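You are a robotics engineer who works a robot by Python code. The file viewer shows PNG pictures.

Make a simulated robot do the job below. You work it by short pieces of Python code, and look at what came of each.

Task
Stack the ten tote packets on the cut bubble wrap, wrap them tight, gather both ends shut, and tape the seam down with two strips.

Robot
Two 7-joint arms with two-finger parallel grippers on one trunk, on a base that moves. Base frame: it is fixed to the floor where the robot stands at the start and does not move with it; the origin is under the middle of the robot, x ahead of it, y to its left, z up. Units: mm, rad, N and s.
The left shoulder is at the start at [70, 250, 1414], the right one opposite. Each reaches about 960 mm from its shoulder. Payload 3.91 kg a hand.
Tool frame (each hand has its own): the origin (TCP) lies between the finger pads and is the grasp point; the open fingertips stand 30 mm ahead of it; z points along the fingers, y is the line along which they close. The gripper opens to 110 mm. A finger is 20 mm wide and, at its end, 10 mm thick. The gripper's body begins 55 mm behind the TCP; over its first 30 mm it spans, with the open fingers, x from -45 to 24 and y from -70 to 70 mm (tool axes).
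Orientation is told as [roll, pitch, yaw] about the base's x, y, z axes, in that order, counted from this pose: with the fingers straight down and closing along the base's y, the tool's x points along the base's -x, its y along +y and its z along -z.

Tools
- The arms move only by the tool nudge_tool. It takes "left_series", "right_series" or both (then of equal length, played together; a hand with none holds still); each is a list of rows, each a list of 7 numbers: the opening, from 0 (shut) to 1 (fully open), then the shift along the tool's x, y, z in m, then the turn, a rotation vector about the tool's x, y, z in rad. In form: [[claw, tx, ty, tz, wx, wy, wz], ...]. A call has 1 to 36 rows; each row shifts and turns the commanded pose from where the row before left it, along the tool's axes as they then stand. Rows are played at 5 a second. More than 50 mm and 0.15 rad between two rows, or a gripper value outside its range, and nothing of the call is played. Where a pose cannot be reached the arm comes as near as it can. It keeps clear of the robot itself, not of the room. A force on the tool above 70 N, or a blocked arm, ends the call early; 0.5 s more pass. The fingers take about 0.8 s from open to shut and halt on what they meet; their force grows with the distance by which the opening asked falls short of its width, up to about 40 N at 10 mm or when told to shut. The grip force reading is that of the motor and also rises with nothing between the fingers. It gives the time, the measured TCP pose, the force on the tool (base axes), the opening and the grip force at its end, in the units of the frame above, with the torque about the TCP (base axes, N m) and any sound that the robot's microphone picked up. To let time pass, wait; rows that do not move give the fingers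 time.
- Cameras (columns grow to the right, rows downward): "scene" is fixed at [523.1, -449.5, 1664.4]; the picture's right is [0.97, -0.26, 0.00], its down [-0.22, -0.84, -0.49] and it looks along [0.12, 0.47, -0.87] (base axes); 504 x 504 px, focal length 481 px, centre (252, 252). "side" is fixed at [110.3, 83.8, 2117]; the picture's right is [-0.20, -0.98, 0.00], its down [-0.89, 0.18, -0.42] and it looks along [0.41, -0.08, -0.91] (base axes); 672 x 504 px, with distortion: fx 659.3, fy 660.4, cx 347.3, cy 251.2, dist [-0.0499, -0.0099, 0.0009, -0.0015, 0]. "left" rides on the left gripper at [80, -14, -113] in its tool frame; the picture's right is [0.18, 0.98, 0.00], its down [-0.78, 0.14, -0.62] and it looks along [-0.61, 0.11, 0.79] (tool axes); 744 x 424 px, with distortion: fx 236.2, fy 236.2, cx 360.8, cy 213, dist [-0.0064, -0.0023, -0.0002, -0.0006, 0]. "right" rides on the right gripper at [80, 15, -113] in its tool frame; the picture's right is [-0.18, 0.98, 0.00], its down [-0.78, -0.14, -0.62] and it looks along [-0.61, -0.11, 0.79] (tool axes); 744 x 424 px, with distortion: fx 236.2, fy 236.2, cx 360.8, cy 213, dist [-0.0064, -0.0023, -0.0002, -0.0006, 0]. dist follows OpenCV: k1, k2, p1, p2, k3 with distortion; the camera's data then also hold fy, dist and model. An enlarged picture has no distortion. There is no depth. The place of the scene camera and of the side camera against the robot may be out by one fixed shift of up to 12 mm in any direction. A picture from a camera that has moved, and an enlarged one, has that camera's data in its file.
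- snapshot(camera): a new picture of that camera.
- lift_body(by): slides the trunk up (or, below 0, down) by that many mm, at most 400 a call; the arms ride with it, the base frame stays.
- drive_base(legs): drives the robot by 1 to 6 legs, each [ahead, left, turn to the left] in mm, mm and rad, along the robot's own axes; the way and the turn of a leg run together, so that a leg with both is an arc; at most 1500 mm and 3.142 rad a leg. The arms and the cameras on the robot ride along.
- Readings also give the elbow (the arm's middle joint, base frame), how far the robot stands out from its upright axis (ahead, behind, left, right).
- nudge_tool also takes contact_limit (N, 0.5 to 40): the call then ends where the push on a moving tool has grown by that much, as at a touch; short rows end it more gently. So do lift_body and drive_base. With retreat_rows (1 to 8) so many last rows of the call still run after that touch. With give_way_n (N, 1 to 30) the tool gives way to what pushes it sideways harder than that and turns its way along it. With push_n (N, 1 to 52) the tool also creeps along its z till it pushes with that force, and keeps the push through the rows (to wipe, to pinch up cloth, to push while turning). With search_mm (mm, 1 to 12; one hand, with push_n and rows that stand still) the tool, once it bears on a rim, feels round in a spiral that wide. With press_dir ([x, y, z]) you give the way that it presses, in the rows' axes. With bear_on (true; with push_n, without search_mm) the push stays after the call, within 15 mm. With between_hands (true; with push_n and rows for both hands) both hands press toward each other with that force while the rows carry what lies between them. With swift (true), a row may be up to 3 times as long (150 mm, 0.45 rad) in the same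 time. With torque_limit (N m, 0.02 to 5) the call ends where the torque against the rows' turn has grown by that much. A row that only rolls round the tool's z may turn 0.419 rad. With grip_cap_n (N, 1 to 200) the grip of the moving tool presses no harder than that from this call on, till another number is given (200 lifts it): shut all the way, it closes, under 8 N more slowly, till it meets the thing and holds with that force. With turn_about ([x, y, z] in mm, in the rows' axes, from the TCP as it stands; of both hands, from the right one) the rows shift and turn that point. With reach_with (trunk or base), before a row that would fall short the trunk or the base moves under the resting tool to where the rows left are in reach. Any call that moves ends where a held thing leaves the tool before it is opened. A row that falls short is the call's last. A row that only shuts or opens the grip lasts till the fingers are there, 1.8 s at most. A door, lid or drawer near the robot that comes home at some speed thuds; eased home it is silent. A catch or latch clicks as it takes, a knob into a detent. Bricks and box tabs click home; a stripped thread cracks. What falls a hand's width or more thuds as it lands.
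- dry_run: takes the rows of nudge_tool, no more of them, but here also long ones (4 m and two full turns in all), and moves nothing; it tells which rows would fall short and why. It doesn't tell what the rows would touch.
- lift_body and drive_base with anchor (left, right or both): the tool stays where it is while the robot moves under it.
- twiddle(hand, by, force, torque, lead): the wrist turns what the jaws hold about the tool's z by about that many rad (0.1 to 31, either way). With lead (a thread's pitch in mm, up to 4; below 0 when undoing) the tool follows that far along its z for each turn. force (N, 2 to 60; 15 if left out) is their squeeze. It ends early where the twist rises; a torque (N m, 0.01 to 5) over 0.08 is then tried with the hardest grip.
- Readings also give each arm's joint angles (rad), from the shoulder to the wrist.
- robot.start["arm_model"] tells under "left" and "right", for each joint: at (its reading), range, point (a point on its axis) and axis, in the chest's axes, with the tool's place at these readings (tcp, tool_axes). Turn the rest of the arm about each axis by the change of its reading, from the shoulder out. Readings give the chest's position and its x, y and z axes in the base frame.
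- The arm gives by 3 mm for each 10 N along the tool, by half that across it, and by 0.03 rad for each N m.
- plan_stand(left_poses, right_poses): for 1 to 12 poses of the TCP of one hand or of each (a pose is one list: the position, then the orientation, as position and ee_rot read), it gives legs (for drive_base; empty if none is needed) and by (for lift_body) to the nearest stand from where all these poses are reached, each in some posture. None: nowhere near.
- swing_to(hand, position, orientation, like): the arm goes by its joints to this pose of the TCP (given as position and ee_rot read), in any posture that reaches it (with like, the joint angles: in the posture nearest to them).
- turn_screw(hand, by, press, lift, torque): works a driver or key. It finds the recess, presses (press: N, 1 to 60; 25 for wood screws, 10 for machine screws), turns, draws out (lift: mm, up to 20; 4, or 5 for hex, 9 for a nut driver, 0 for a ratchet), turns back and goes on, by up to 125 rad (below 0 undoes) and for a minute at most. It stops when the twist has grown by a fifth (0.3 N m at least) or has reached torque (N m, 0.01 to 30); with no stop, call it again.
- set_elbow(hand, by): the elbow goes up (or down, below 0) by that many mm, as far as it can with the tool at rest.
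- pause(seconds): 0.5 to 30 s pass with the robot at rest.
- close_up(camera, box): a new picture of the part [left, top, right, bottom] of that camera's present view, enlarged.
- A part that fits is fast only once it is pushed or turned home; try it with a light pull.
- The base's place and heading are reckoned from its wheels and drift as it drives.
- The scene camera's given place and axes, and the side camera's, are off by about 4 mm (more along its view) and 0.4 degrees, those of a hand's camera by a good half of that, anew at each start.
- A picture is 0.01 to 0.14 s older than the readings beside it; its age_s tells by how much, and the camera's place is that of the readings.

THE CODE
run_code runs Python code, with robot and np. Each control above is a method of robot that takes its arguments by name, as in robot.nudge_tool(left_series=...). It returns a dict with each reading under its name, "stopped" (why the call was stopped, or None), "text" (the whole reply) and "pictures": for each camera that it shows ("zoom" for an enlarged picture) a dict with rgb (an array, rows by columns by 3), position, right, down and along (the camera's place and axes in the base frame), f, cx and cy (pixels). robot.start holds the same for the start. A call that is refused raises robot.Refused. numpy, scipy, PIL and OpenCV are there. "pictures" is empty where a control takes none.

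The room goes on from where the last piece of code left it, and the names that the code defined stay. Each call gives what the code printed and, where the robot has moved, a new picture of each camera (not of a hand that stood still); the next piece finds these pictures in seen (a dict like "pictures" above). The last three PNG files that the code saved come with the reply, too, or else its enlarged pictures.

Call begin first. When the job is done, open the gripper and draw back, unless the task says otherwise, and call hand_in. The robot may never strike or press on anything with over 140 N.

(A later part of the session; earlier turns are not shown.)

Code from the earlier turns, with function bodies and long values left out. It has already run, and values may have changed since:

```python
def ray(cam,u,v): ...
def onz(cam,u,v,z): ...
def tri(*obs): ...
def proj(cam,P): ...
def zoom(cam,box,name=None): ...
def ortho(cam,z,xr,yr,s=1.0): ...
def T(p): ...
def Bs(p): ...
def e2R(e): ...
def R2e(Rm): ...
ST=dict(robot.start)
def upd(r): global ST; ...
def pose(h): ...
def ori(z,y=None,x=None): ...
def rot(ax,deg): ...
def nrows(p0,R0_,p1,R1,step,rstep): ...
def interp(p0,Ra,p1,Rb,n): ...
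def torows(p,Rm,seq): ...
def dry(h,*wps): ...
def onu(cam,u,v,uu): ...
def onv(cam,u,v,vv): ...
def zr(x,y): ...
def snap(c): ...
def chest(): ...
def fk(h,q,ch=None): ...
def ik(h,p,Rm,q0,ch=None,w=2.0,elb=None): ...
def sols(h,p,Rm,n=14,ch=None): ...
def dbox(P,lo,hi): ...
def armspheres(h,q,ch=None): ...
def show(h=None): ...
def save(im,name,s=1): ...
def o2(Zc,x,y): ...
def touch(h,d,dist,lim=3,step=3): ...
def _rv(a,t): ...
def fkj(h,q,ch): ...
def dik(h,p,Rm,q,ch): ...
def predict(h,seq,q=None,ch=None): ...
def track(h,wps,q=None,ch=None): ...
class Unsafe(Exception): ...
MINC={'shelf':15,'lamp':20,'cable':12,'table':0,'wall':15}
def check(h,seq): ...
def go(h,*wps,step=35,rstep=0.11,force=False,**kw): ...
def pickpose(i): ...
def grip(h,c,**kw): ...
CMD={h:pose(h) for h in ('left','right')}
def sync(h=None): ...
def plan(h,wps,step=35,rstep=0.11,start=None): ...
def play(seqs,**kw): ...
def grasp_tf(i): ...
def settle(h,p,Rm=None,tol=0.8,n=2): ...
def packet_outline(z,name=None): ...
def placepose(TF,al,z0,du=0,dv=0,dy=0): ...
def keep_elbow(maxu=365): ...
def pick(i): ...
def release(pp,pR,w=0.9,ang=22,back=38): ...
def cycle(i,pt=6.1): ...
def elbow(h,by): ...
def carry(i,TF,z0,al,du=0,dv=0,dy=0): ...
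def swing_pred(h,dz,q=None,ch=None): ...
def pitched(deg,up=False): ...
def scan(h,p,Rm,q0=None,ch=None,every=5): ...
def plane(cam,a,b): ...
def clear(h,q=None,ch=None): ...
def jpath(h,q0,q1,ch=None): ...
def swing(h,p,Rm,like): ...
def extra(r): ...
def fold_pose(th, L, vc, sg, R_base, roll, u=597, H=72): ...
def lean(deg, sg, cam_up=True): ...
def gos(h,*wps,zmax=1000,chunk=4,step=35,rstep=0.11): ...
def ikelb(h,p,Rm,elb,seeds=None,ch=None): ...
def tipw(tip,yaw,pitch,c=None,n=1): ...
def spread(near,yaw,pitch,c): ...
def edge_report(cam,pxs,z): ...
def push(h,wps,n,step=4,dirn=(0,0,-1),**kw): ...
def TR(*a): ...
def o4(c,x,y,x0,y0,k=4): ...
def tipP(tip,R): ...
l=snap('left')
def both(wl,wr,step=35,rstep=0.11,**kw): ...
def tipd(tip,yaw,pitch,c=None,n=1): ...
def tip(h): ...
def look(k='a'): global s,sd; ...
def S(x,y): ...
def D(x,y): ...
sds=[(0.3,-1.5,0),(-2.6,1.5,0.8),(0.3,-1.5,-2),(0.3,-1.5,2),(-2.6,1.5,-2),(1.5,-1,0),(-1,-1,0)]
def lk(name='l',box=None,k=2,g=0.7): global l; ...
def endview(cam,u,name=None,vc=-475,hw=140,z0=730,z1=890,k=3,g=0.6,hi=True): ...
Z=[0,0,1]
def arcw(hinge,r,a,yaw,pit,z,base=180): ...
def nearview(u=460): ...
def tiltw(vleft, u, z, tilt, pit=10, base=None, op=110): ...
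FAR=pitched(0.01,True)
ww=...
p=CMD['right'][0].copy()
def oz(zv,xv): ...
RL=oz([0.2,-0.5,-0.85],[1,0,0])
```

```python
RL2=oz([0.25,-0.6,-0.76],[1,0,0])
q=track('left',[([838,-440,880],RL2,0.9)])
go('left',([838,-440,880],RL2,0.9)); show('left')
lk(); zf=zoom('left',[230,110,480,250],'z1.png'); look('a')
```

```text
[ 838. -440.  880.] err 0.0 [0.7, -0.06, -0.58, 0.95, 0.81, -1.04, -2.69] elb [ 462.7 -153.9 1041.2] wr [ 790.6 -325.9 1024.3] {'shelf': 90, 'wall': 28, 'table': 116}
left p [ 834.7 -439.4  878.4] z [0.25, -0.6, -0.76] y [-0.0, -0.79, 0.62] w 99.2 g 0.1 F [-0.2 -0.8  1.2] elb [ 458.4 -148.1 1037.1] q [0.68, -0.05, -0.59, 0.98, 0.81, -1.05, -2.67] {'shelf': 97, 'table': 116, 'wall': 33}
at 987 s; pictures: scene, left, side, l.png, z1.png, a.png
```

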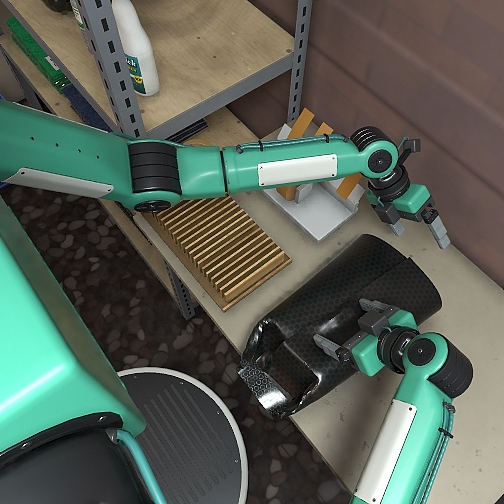

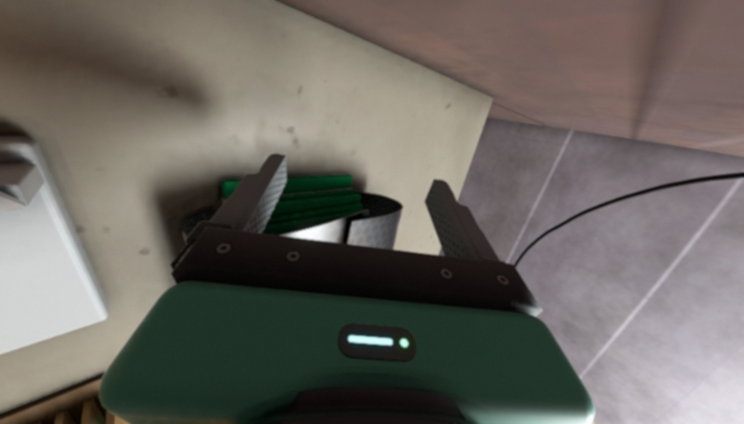

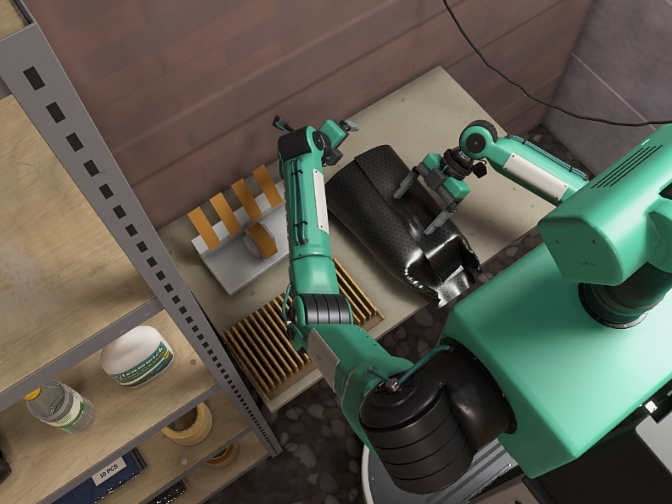

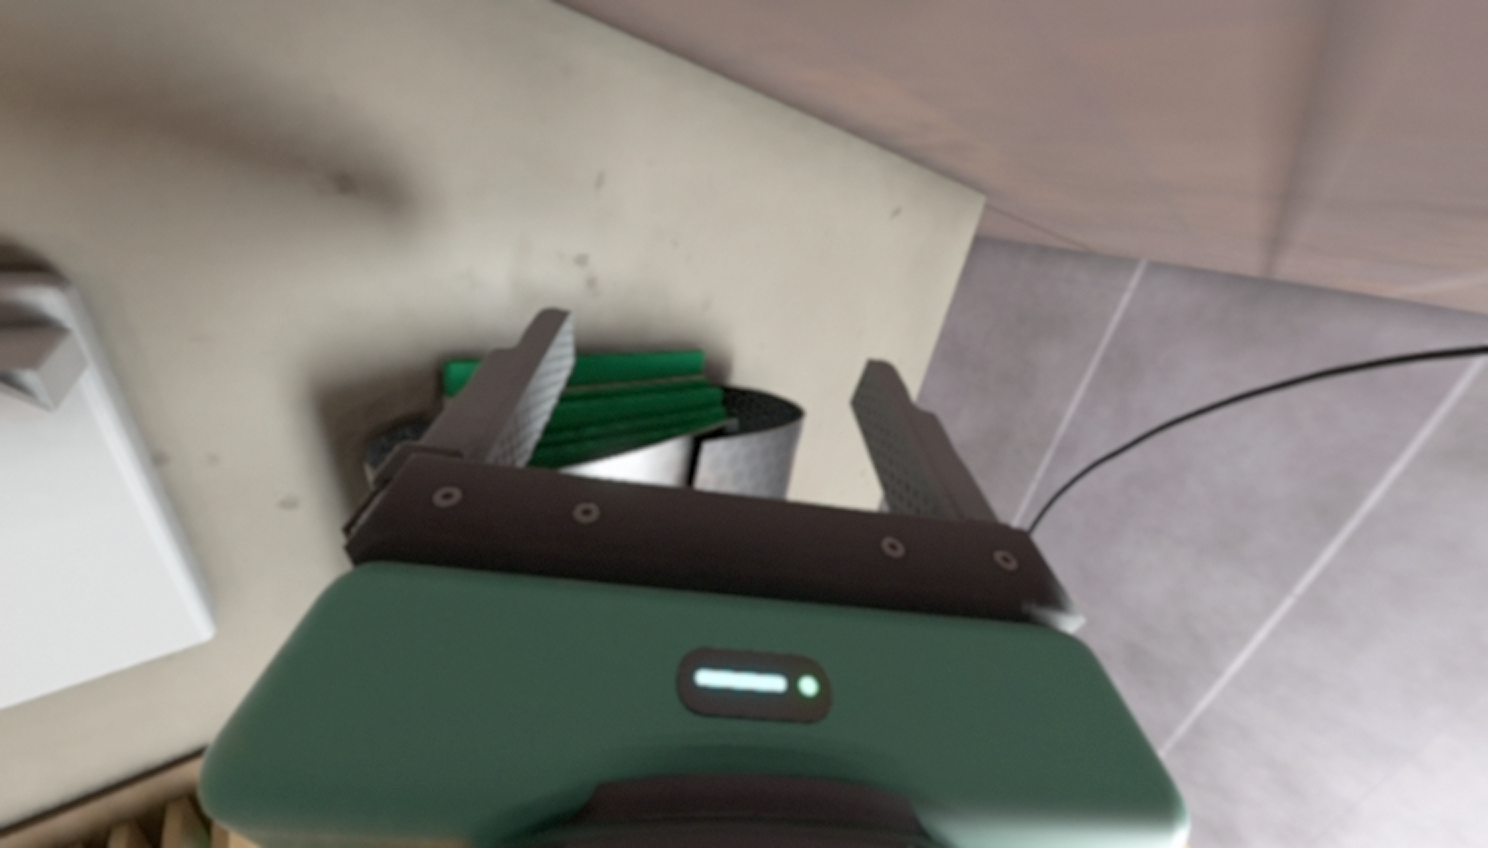

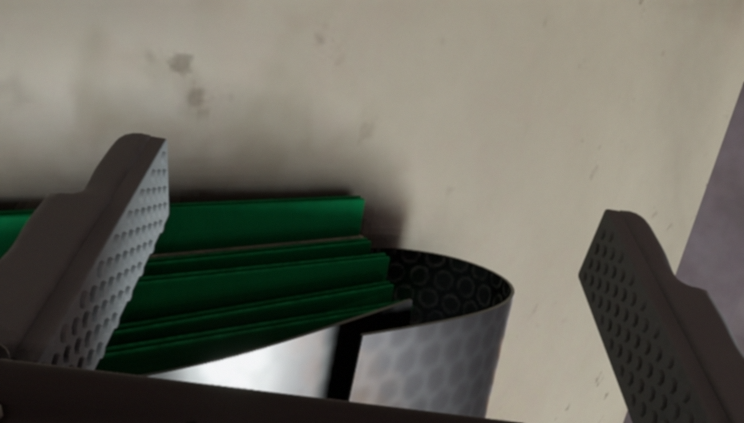

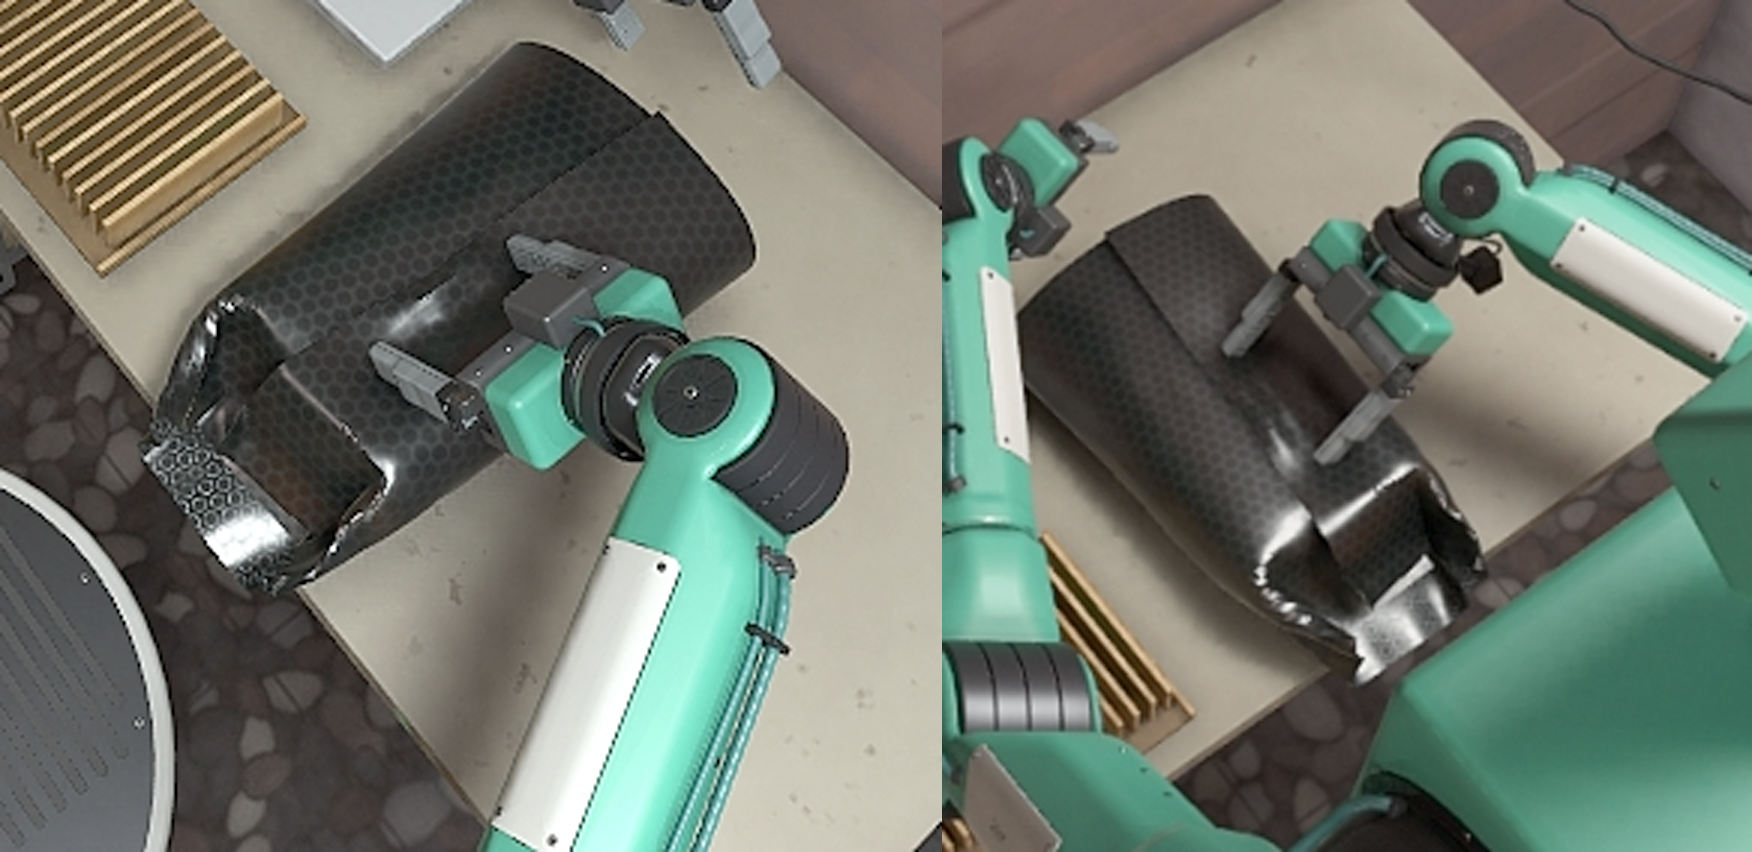

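```python
print('bottom pkt',T(onz(*o2(l,444,362),768)),T(onz(*o2(l,703,351),768)))
print('zoom R',T(onz(zf,363,197,768)),[np.round(T(onz(zf,x,y,z))) for x,y,z in [(371,240,778),(388,256,795),(392,286,815)]])
print('inner corner',T(onz(zf,411,300,838)),'outer',T(onz(zf,362,335,848)))
print([k for k in ST.keys()])
print(ST['text'])
print(MINC)
```

```text
bottom pkt [ 817.1 -390.8  768. ] [ 816.7 -523.3  768. ]
zoom R [ 817.  -524.5  768. ] [array([ 803., -523.,  778.]), array([ 803., -518.,  795.]), array([ 801., -503.,  815.])]
inner corner [ 808.2 -488.5  838. ] outer [ 806.2 -462.1  848. ]
['stopped', 'text', 't', 'left_position', 'left_ee_rot', 'left_force', 'left_moment', 'left_width', 'left_grip_force', 'left_joint angles', 'left_elbow', 'right_position', 'right_ee_rot', 'right_force', 'right_moment', 'right_width', 'right_grip_force', 'right_joint angles', 'right_elbow', 'trunk travel left (down, up)', 'robot x, y, heading', 'stands out', 'chest position', 'chest axes', 'pictures', 'arm_model', "right joints allow a turn about the tool's z of", "left joints allow a turn about the tool's z of", 'stopped in row 3 (left hand)', 'the left forearm leant on something, up to 14 N', 'stops so far', 'stopped in leg 2', 'stopped in row 9 (right hand)', 'stopped in row 7 (right hand)', 'left_mean force', 'right_mean force', 'stopped in row 9 (left hand)', 'stopped in row 8 (right hand)', 'stopped in row 5 (right hand)', 'stopped in row 6 (right hand)', 'left hand out of reach, approached as far as the arm can', 'stopped in row 12 (left hand)', 'right hand out of reach, approached as far as the arm can', 'stopped in row 6 (left hand)', 'stopped in row 3 (right hand)', 'stopped in row 8 (left hand)', 'stopped in row 10 (right hand)']
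t: 987.5
left_position: [941.5, -58.6, 878.4]
left_ee_rot: [0.682, 0.199, -2.561]
left_force: [0.1, -0.8, 1.2]
left_moment: [-0.02, 0.0, -0.05]
left_width: 99.2
left_grip_force: 0.1
left_joint angles: [0.684, -0.049, -0.592, 0.976, 0.806, -1.047, -2.67]
left_elbow: [478.8, 52.8, 1037.1]
right_position: [760.4, -210.0, 869.2]
right_ee_rot: [0.003, -0.789, 1.99]
right_force: [0.8, 1.2, -0.3]
right_moment: [-0.01, -0.01, 0.01]
right_width: 98.3
right_grip_force: 0.0
right_joint angles: [0.141, 0.428, -0.377, 1.738, 1.173, -1.379, -1.18]
right_elbow: [557.0, -599.3, 975.7]
left joints allow a turn about the tool's z of: [0.349, -1.745]
trunk travel left (down, up): [-771.0, 169.0]
robot x, y, heading: [262.3, -284.4, 0.423]
stands out: [785.0, 290.0, 314.0, 490.0]
chest position: [267.7, -284.3, 1335.2]
chest axes: [[0.9127, 0.4086, -0.0033], [-0.4086, 0.9127, 0.0009], [0.0033, 0.0005, 1.0]]
stops so far: 1
{'shelf': 15, 'lamp': 20, 'cable': 12, 'table': 0, 'wall': 15}
at 987 s; pictures: none, as the robot has not moved
```

```python
go('left',([750,-440,960],oz([0.15,-0.25,-0.95],[1,0,0]),0.55)); show('left')
r=upd(robot.lift_body(by=-50,anchor='right')); print(r['stopped']); show('right'); show('left')
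r=upd(robot.drive_base(legs=[[50,0,0]],anchor='right')); print(r['stopped'], r['robot x, y, heading']); sync(); show('right'); show('left'); print(tip('right'))
look('a')
```

```text
left p [ 748.  -439.4  957.9] z [0.15, -0.26, -0.95] y [-0.0, -0.97, 0.26] w 60.4 g 0.0 F [ 0.5  0.1 -0.1] elb [ 466.1 -136.1 1042.5] q [0.71, -0.01, -0.78, 1.38, 0.56, -1.59, -2.3] {'shelf': 83, 'wall': 107}
None
right p [ 607.5 -503.   869.4] z [-0.0, 0.71, -0.71] y [-1.0, 0.0, 0.0] w 98.3 g 0.0 F [-0.2 -0.4 -1. ] elb [ 273.2 -785.   933.6] q [0.17, 0.45, -0.36, 1.84, 1.19, -1.44, -1.07] {'table': 109}
left p [ 747.7 -439.1  907.4] z [0.15, -0.25, -0.96] y [-0.0, -0.97, 0.26] w 60.4 g 0.1 F [-0.8 -0.2 -1. ] elb [ 464.6 -139.9  991.8] q [0.71, -0.01, -0.77, 1.38, 0.55, -1.6, -2.3] {'shelf': 84, 'wall': 107}
None [310.7, -263.5, 0.42]
right p [ 608.9 -505.   869.4] z [0.0, 0.71, -0.71] y [-1.0, 0.01, 0.0] w 98.3 g 0.0 F [ 0.3 -0.1  0.6] elb [ 283.7 -806.   933.3] q [0.05, 0.5, -0.35, 1.98, 1.18, -1.41, -1.04] {'table': 108}
left p [ 799.8 -440.6  908.3] z [0.15, -0.25, -0.96] y [-0.0, -0.97, 0.26] w 60.4 g 0.1 F [0.7 0.1 0.3] elb [ 515.1 -138.5  992.2] q [0.71, -0.01, -0.77, 1.38, 0.55, -1.6, -2.3] {'shelf': 80, 'wall': 56}
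[ 609.1 -483.7  848.2]
at 992 s; pictures: scene, left, side, a.png
```

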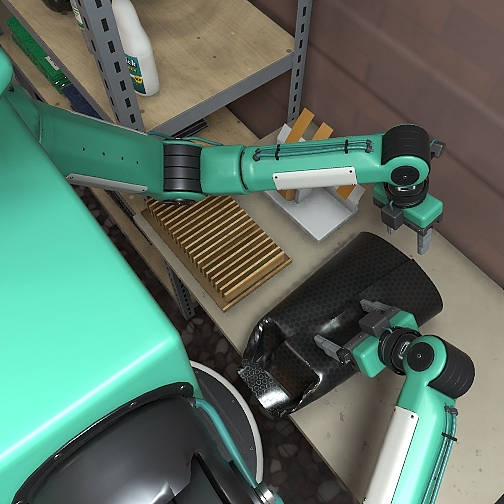

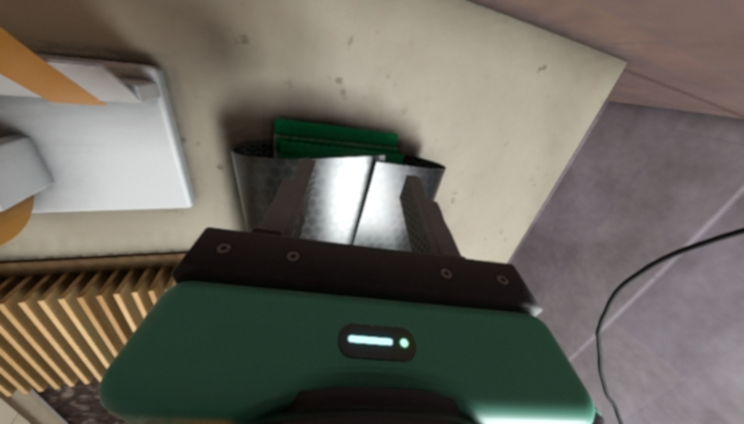

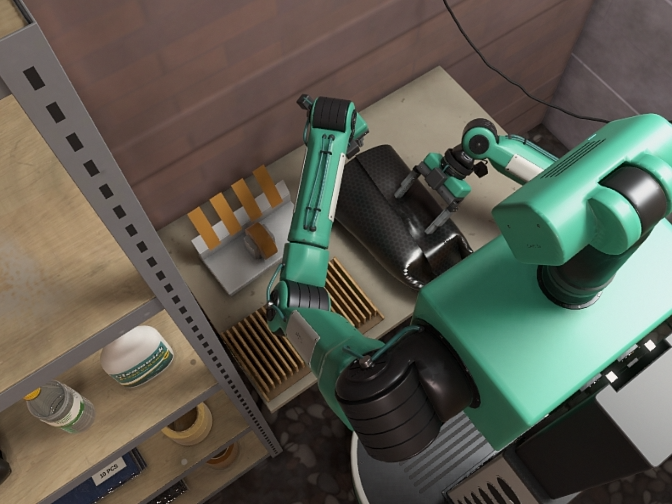

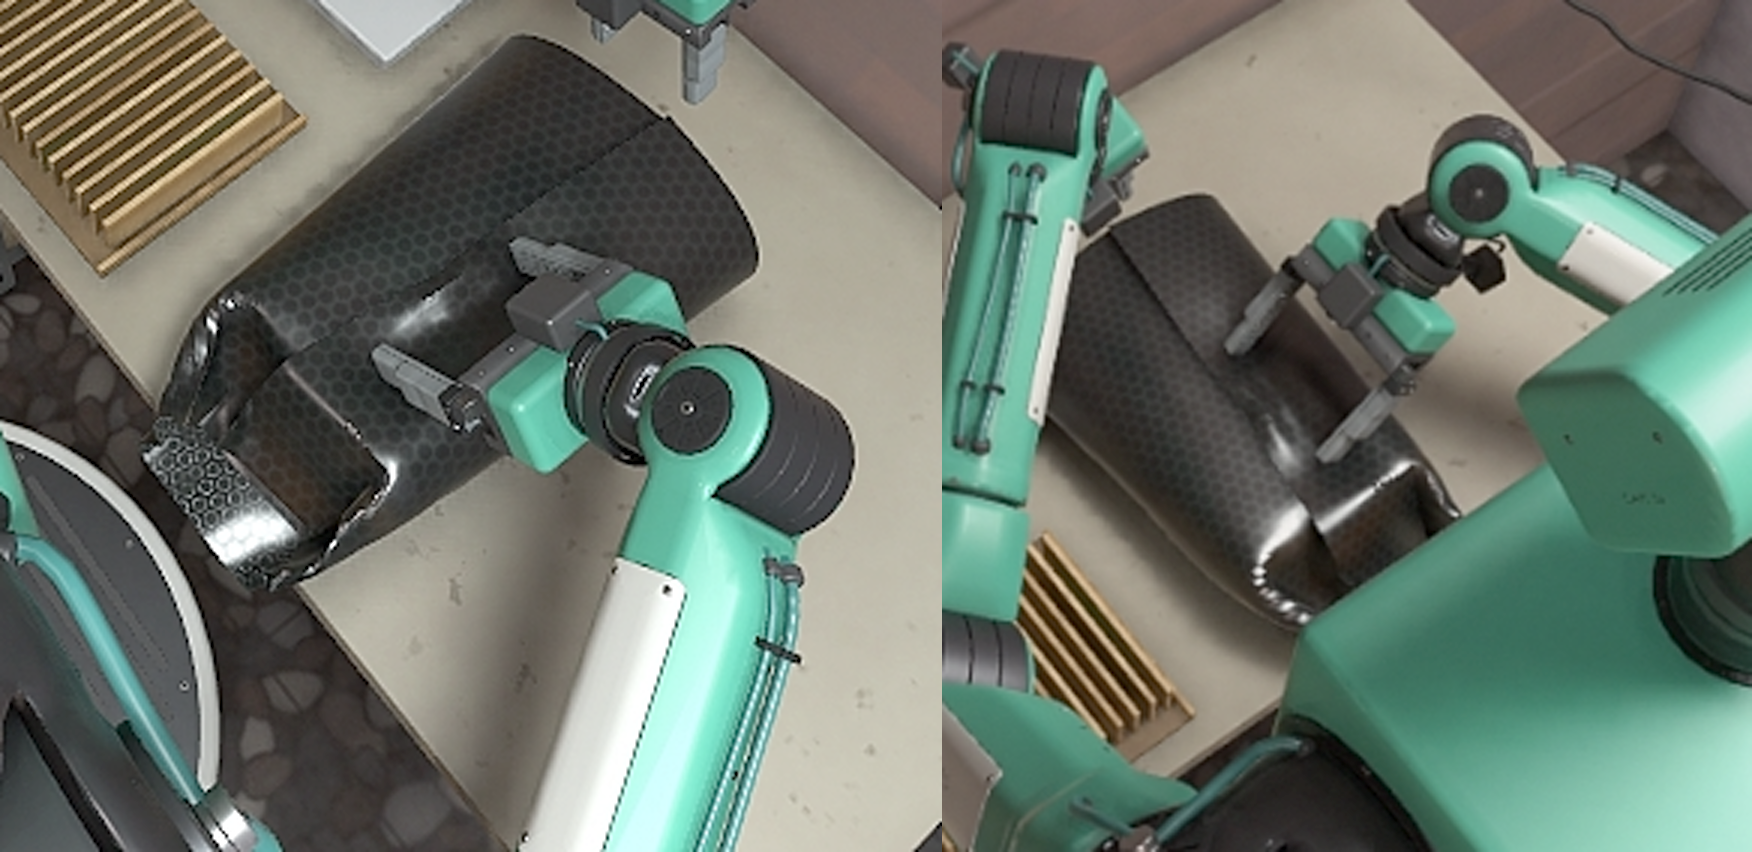

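```python
def PF(d): 
    a=np.radians(d); return ori([np.sin(a),0,-np.cos(a)],x=[1,0,0])
ww=[(tipP([836,-458,880],PF(10)),PF(10)),(tipP([836,-458,767],PF(10)),),(tipP([822,-458,767],PF(5)),PF(5)),(tipP([800,-458,767],PF(0)),PF(0)),(tipP([745,-458,767],PF(0)),),(tipP([705,-458,772],PF(-32)),PF(-32))]
q=track('left',ww)
```

```text
[ 830.8 -458.   909.5] err 0.0 [0.86, -0.13, -0.88, 1.12, 0.44, -1.66, -2.29] elb [ 552.7 -186.2 1038.4] wr [ 797.9 -457.9 1096.7] {'shelf': 91, 'wall': 25}
   [ 830.8 -458.   796.5] err 0.0 [0.79, -0.16, -0.93, 0.87, 0.4, -1.4, -2.33] elb [ 532.5 -201.8 1019.6] wr [ 797.9 -457.9  983.7] {'shelf': 114, 'wall': 24, 'table': 84}
   [ 819.4 -458.   796.9] err 0.0 [0.79, -0.18, -0.91, 0.85, 0.45, -1.46, -2.36] elb [ 533.5 -206.  1022.1] wr [ 802.9 -457.9  986.2] {'table': 85, 'wall': 25}
   [ 800. -458.  797.] err 0.0 [0.78, -0.18, -0.89, 0.87, 0.49, -1.53, -2.37] elb [ 530.1 -206.  1018.5] wr [ 800.1 -457.9  987. ] {'table': 86, 'wall': 34}
   [ 745. -458.  797.] err 0.0 [0.67, -0.11, -0.92, 1.12, 0.46, -1.63, -2.27] elb [ 500.  -180.   983.5] wr [ 745.1 -457.9  987. ] {'table': 86, 'wall': 61, 'shelf': 116}
   [ 720.9 -458.   797.4] err 0.0 [0.81, -0.27, -0.77, 0.64, 0.74, -1.86, -2.45] elb [ 532.1 -239.2 1033.6] wr [ 821.6 -457.9  958.5] {'table': 66, 'wall': 63}
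at 992 s; pictures: none, as the robot has not moved
```

```python
go('left',ww[0]); go('left',ww[1],step=15,contact_limit=5); show('left')
go('left',(tipP([828,-458,767],PF(7)),PF(7)),step=3); lk('l1',(150,50,600,300))
pr=CMD['right'][0].copy()
both([(tipP([800,-458,767],PF(0)),PF(0),None,7),(tipP([765,-458,767],PF(0)),None,None,9)],[(pr+[-28,0,0],None,None,7),(pr+[-63,0,0],None,None,9)],step=10,contact_limit=8); show('left'); show('right')
lk('l2',(150,50,600,300)); look('a')
```

```text
left p [ 831.3 -459.   797.6] z [0.18, 0.0, -0.98] y [0.0, -1.0, -0.0] w 60.4 g 0.1 F [-0.5  0.   0.6] elb [ 533.5 -197.6 1019.8] q [0.79, -0.16, -0.94, 0.9, 0.4, -1.41, -2.31] {'table': 88, 'wall': 27}
left p [ 763.5 -457.5  796.8] z [0.0, -0.01, -1.0] y [-0.0, -1.0, 0.0] w 60.4 g 0.2 F [1.8 0.4 0.4] elb [ 511.5 -181.6  994.8] q [0.71, -0.12, -0.93, 1.06, 0.48, -1.6, -2.29] {'table': 88, 'wall': 73}
right p [ 546.4 -506.2  872. ] z [0.0, 0.71, -0.71] y [-1.0, 0.01, 0.0] w 98.3 g 0.2 F [-0.3  0.8 -0.3] elb [ 226.6 -823.1  939.3] q [-0.1, 0.55, -0.34, 2.13, 1.15, -1.36, -1.01] {'table': 109}
at 1003 s; pictures: scene, right, left, side, l1.png, l2.png, a.png
```

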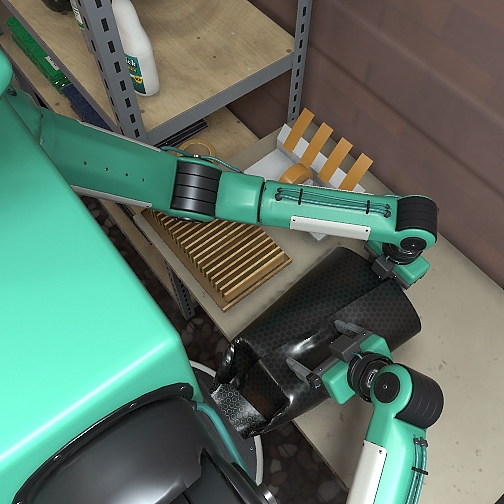

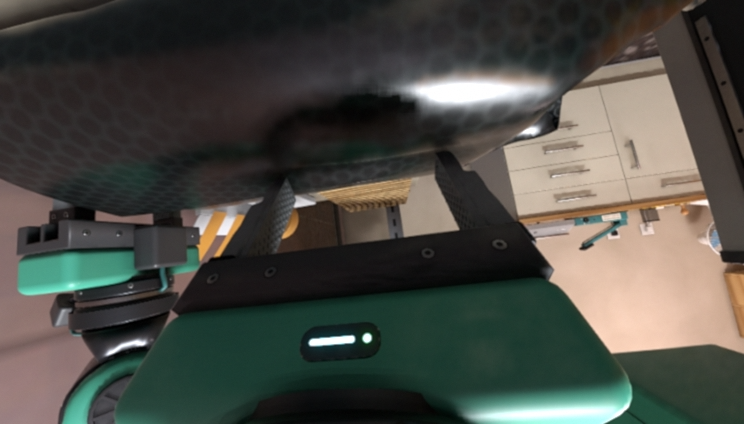

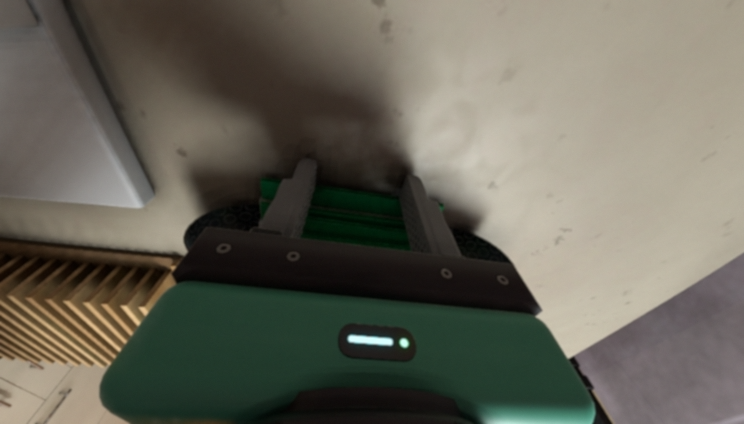

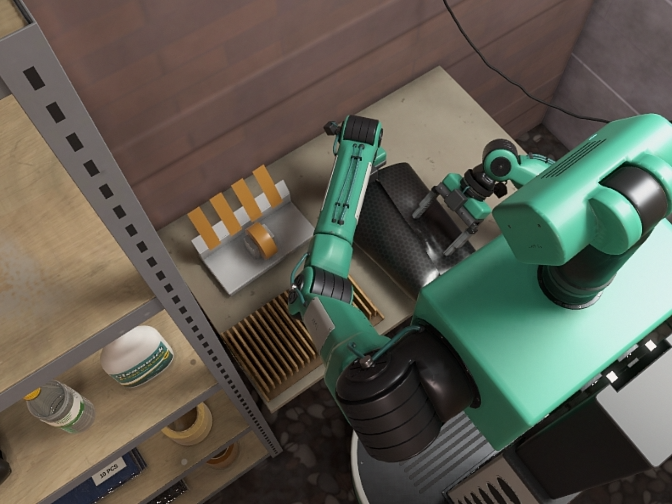

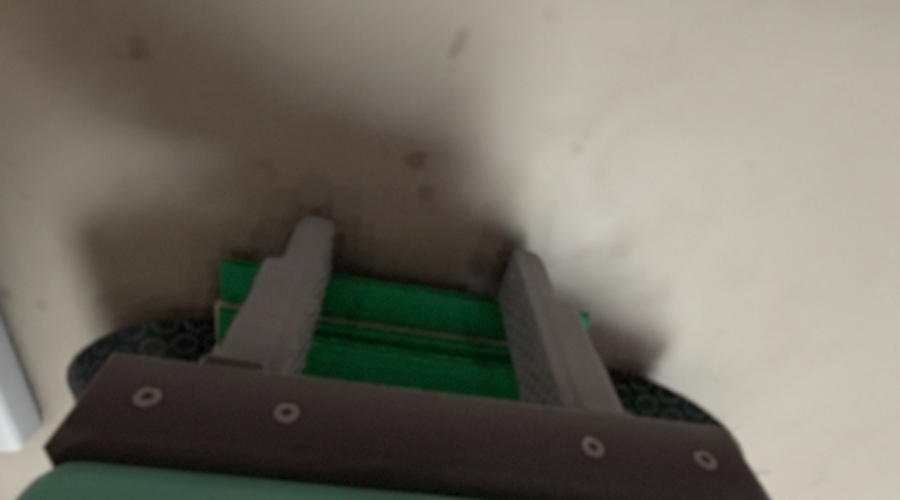

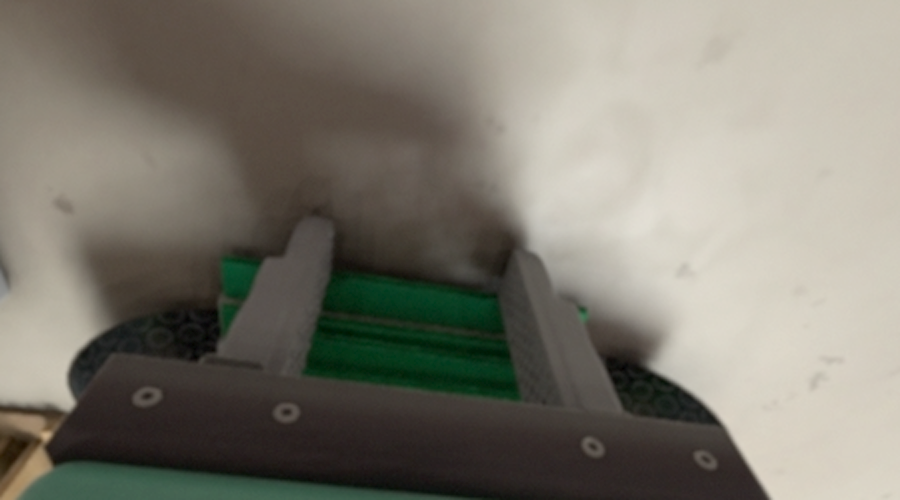

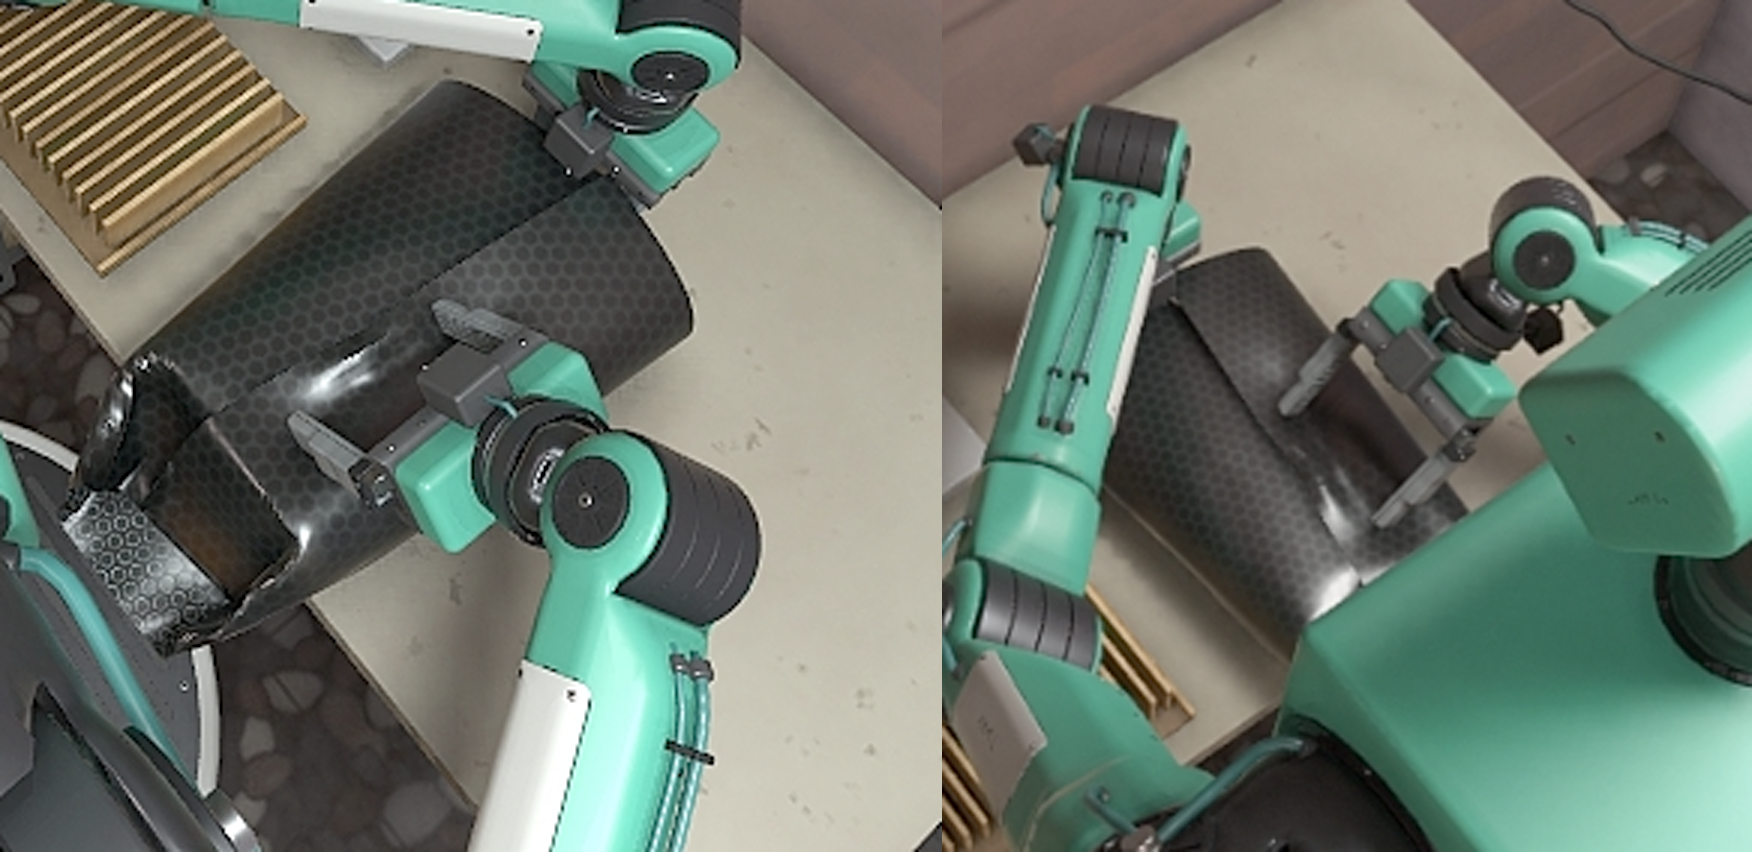

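```python
pr=CMD['right'][0].copy()
touch('right',(0,0,-1),9,lim=3,step=1.2); show('right'); print(tip('right'))
go('right',(CMD['right'][0]+[0,0,-1],),step=1); show('right')
ww=[(tipP([758,-458,769],PF(-12)),PF(-12)),(tipP([742,-458,772],PF(-25)),PF(-25)),(tipP([725,-458,773],PF(-33)),PF(-33))]
go('left',*ww,step=4,rstep=0.05,contact_limit=9); show('left'); show('right'); print(tip('left'))
lk('l2',(100,0,650,330)); look('a')
```

```text
MSG ["stopped in row 5 (right hand): the force on the tool changed by as much as was asked; the commanded pose now lies on the row's line, as far along as the tool got"]
right p [ 545.  -506.4  868.3] z [0.0, 0.71, -0.7] y [-1.0, 0.01, 0.0] w 98.3 g 0.0 F [-0.3 -0.9  2.2] elb [ 224.6 -818.8  940.6] q [-0.11, 0.55, -0.33, 2.12, 1.15, -1.36, -1.02] {'table': 105}
[ 545.1 -485.1  847.2]
right p [ 545.  -506.4  868.3] z [0.0, 0.71, -0.7] y [-1.0, 0.01, 0.0] w 98.3 g 0.0 F [-0.7  0.1  1.8] elb [ 224.6 -818.8  940.6] q [-0.11, 0.55, -0.33, 2.12, 1.15, -1.36, -1.02] {'table': 105}
left p [ 742.  -457.8  799.3] z [-0.54, -0.01, -0.84] y [0.0, -1.0, 0.01] w 60.4 g 0.1 F [2.2 0.8 0. ] elb [ 549.2 -256.3 1059.2] q [0.89, -0.31, -0.76, 0.47, 0.76, -1.81, -2.52] {'table': 69, 'wall': 44}
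right p [ 544.9 -506.4  868.2] z [-0.0, 0.71, -0.7] y [-1.0, 0.0, 0.01] w 98.4 g 0.1 F [ 0.  -0.7  1.6] elb [ 224.6 -818.8  940.6] q [-0.11, 0.55, -0.33, 2.12, 1.15, -1.36, -1.02] {'table': 106}
[ 725.9 -458.   774. ]
at 1009 s; pictures: scene, right, left, side, l2.png, a.png
```

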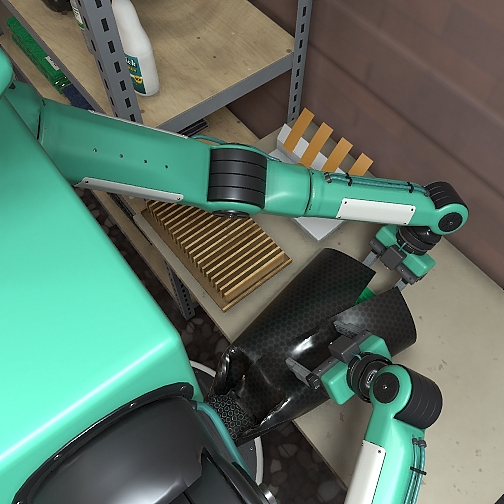

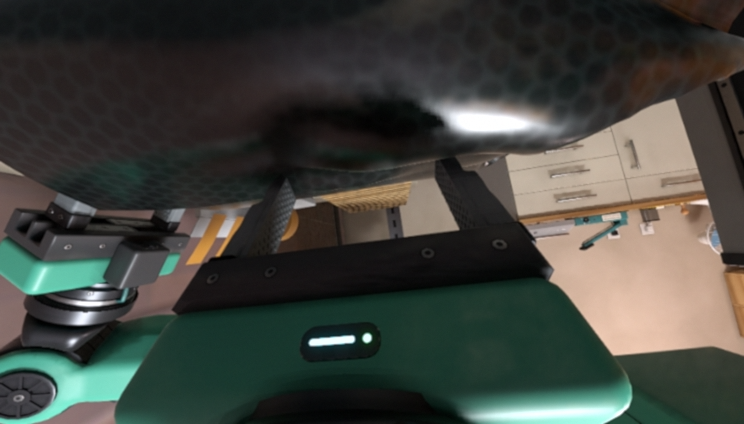

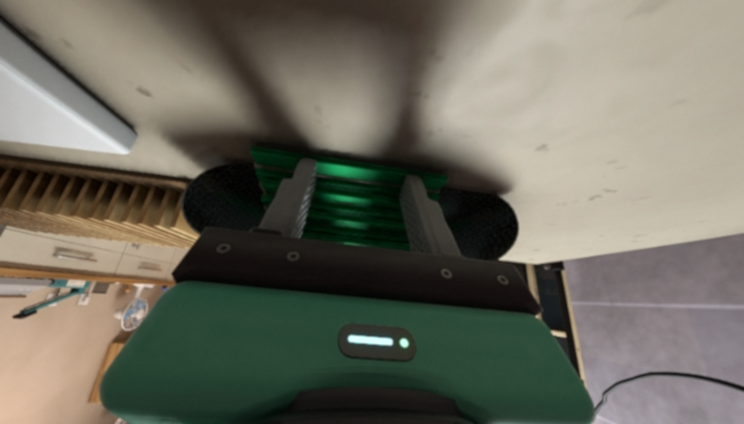

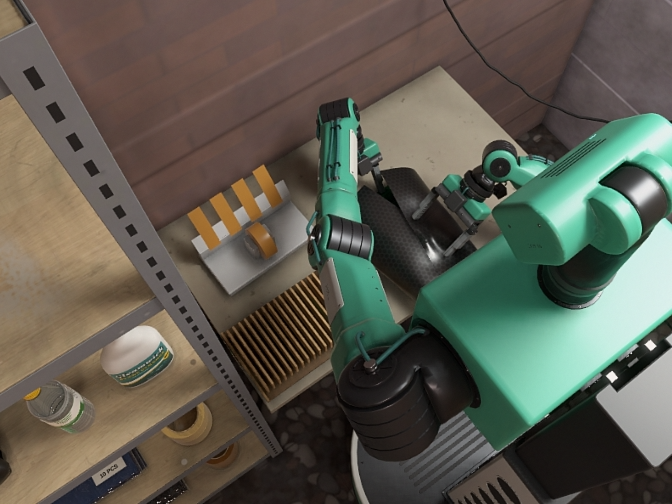

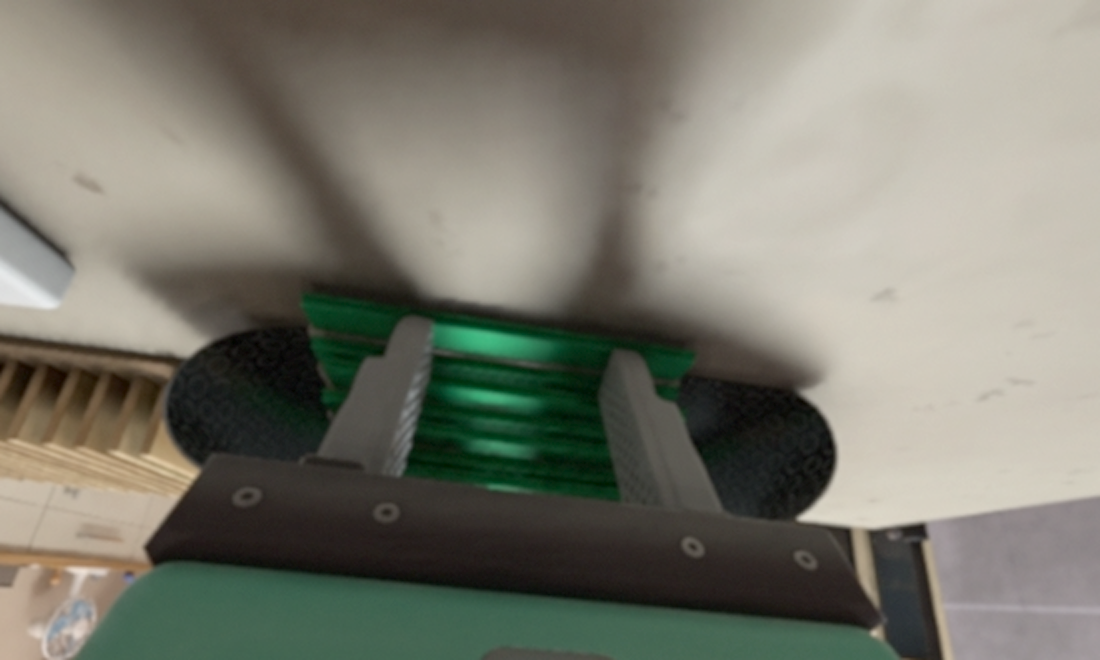

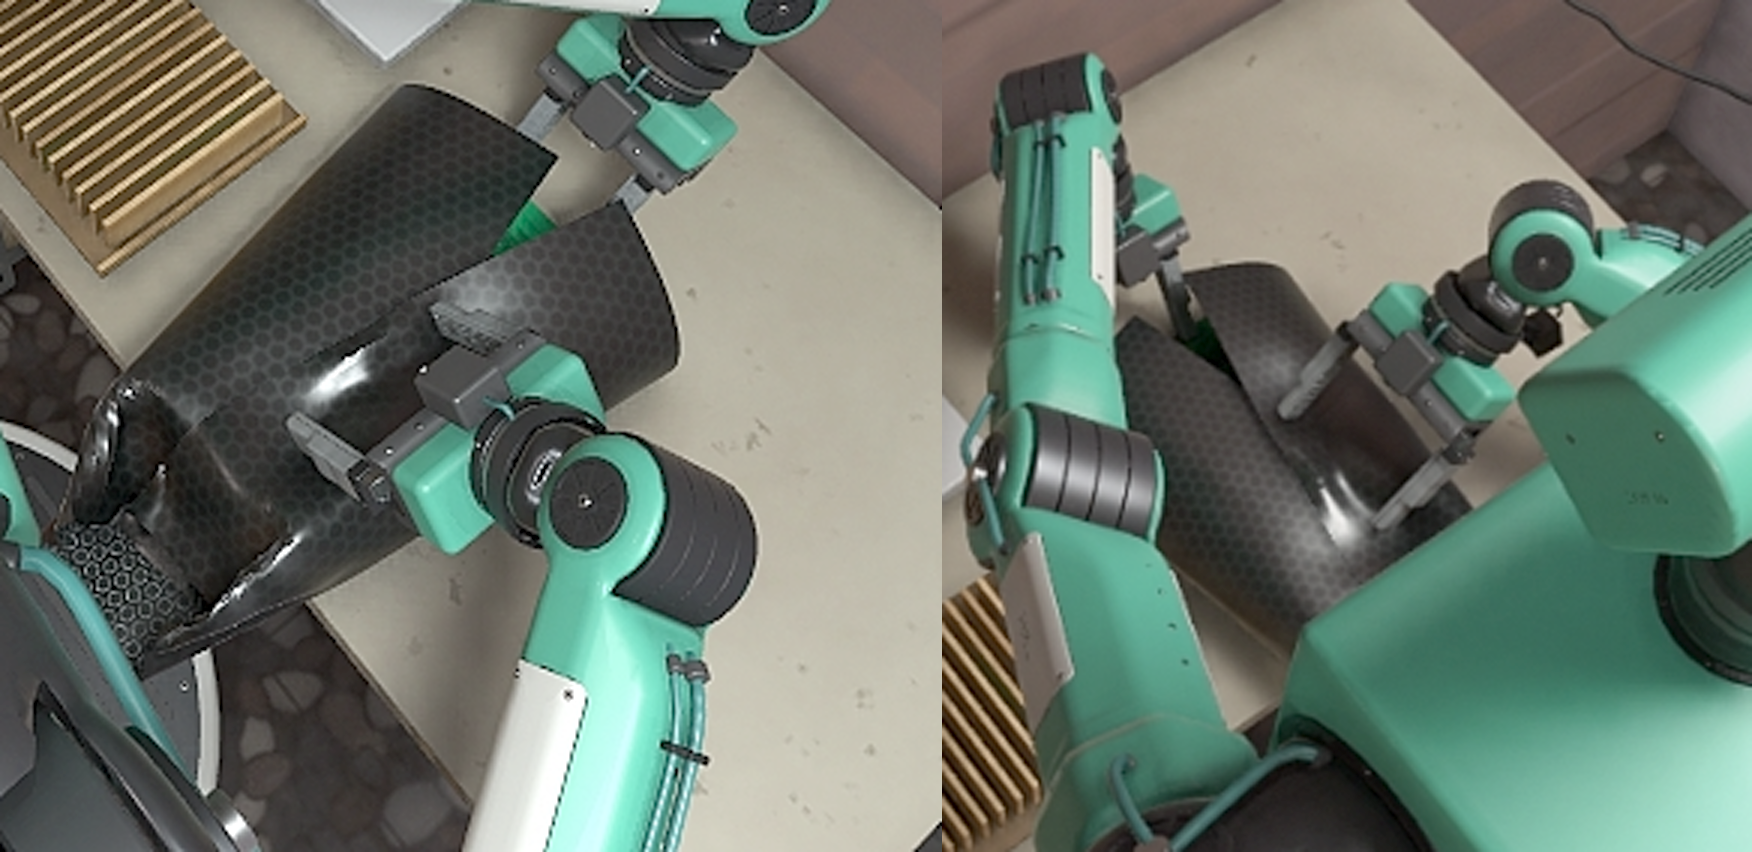

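```python
go('left',(tipP([735,-458,773],PF(-30)),PF(-30)),step=4)
pr,Rr=CMD['right']
go('right',(pr+[0,-8,25],),(pr+[10,-50,65],),(pr+[30,-130,85],),step=10); show('right')
look('a'); r=snap('right'); save(r['rgb'],'c.png',2)
```

```text
right p [ 575.6 -636.2  952.3] z [0.0, 0.71, -0.71] y [-1.0, 0.0, 0.0] w 98.3 g 0.0 F [ 0.  -0.2 -0.4] elb [ 235.2 -895.4  998.5] q [-0.09, 0.76, -0.02, 2.12, 1.51, -1.51, -1.08] {'lamp': 48, 'cable': 57}
at 1016 s; pictures: scene, right, left, side, a.png, c.png
```

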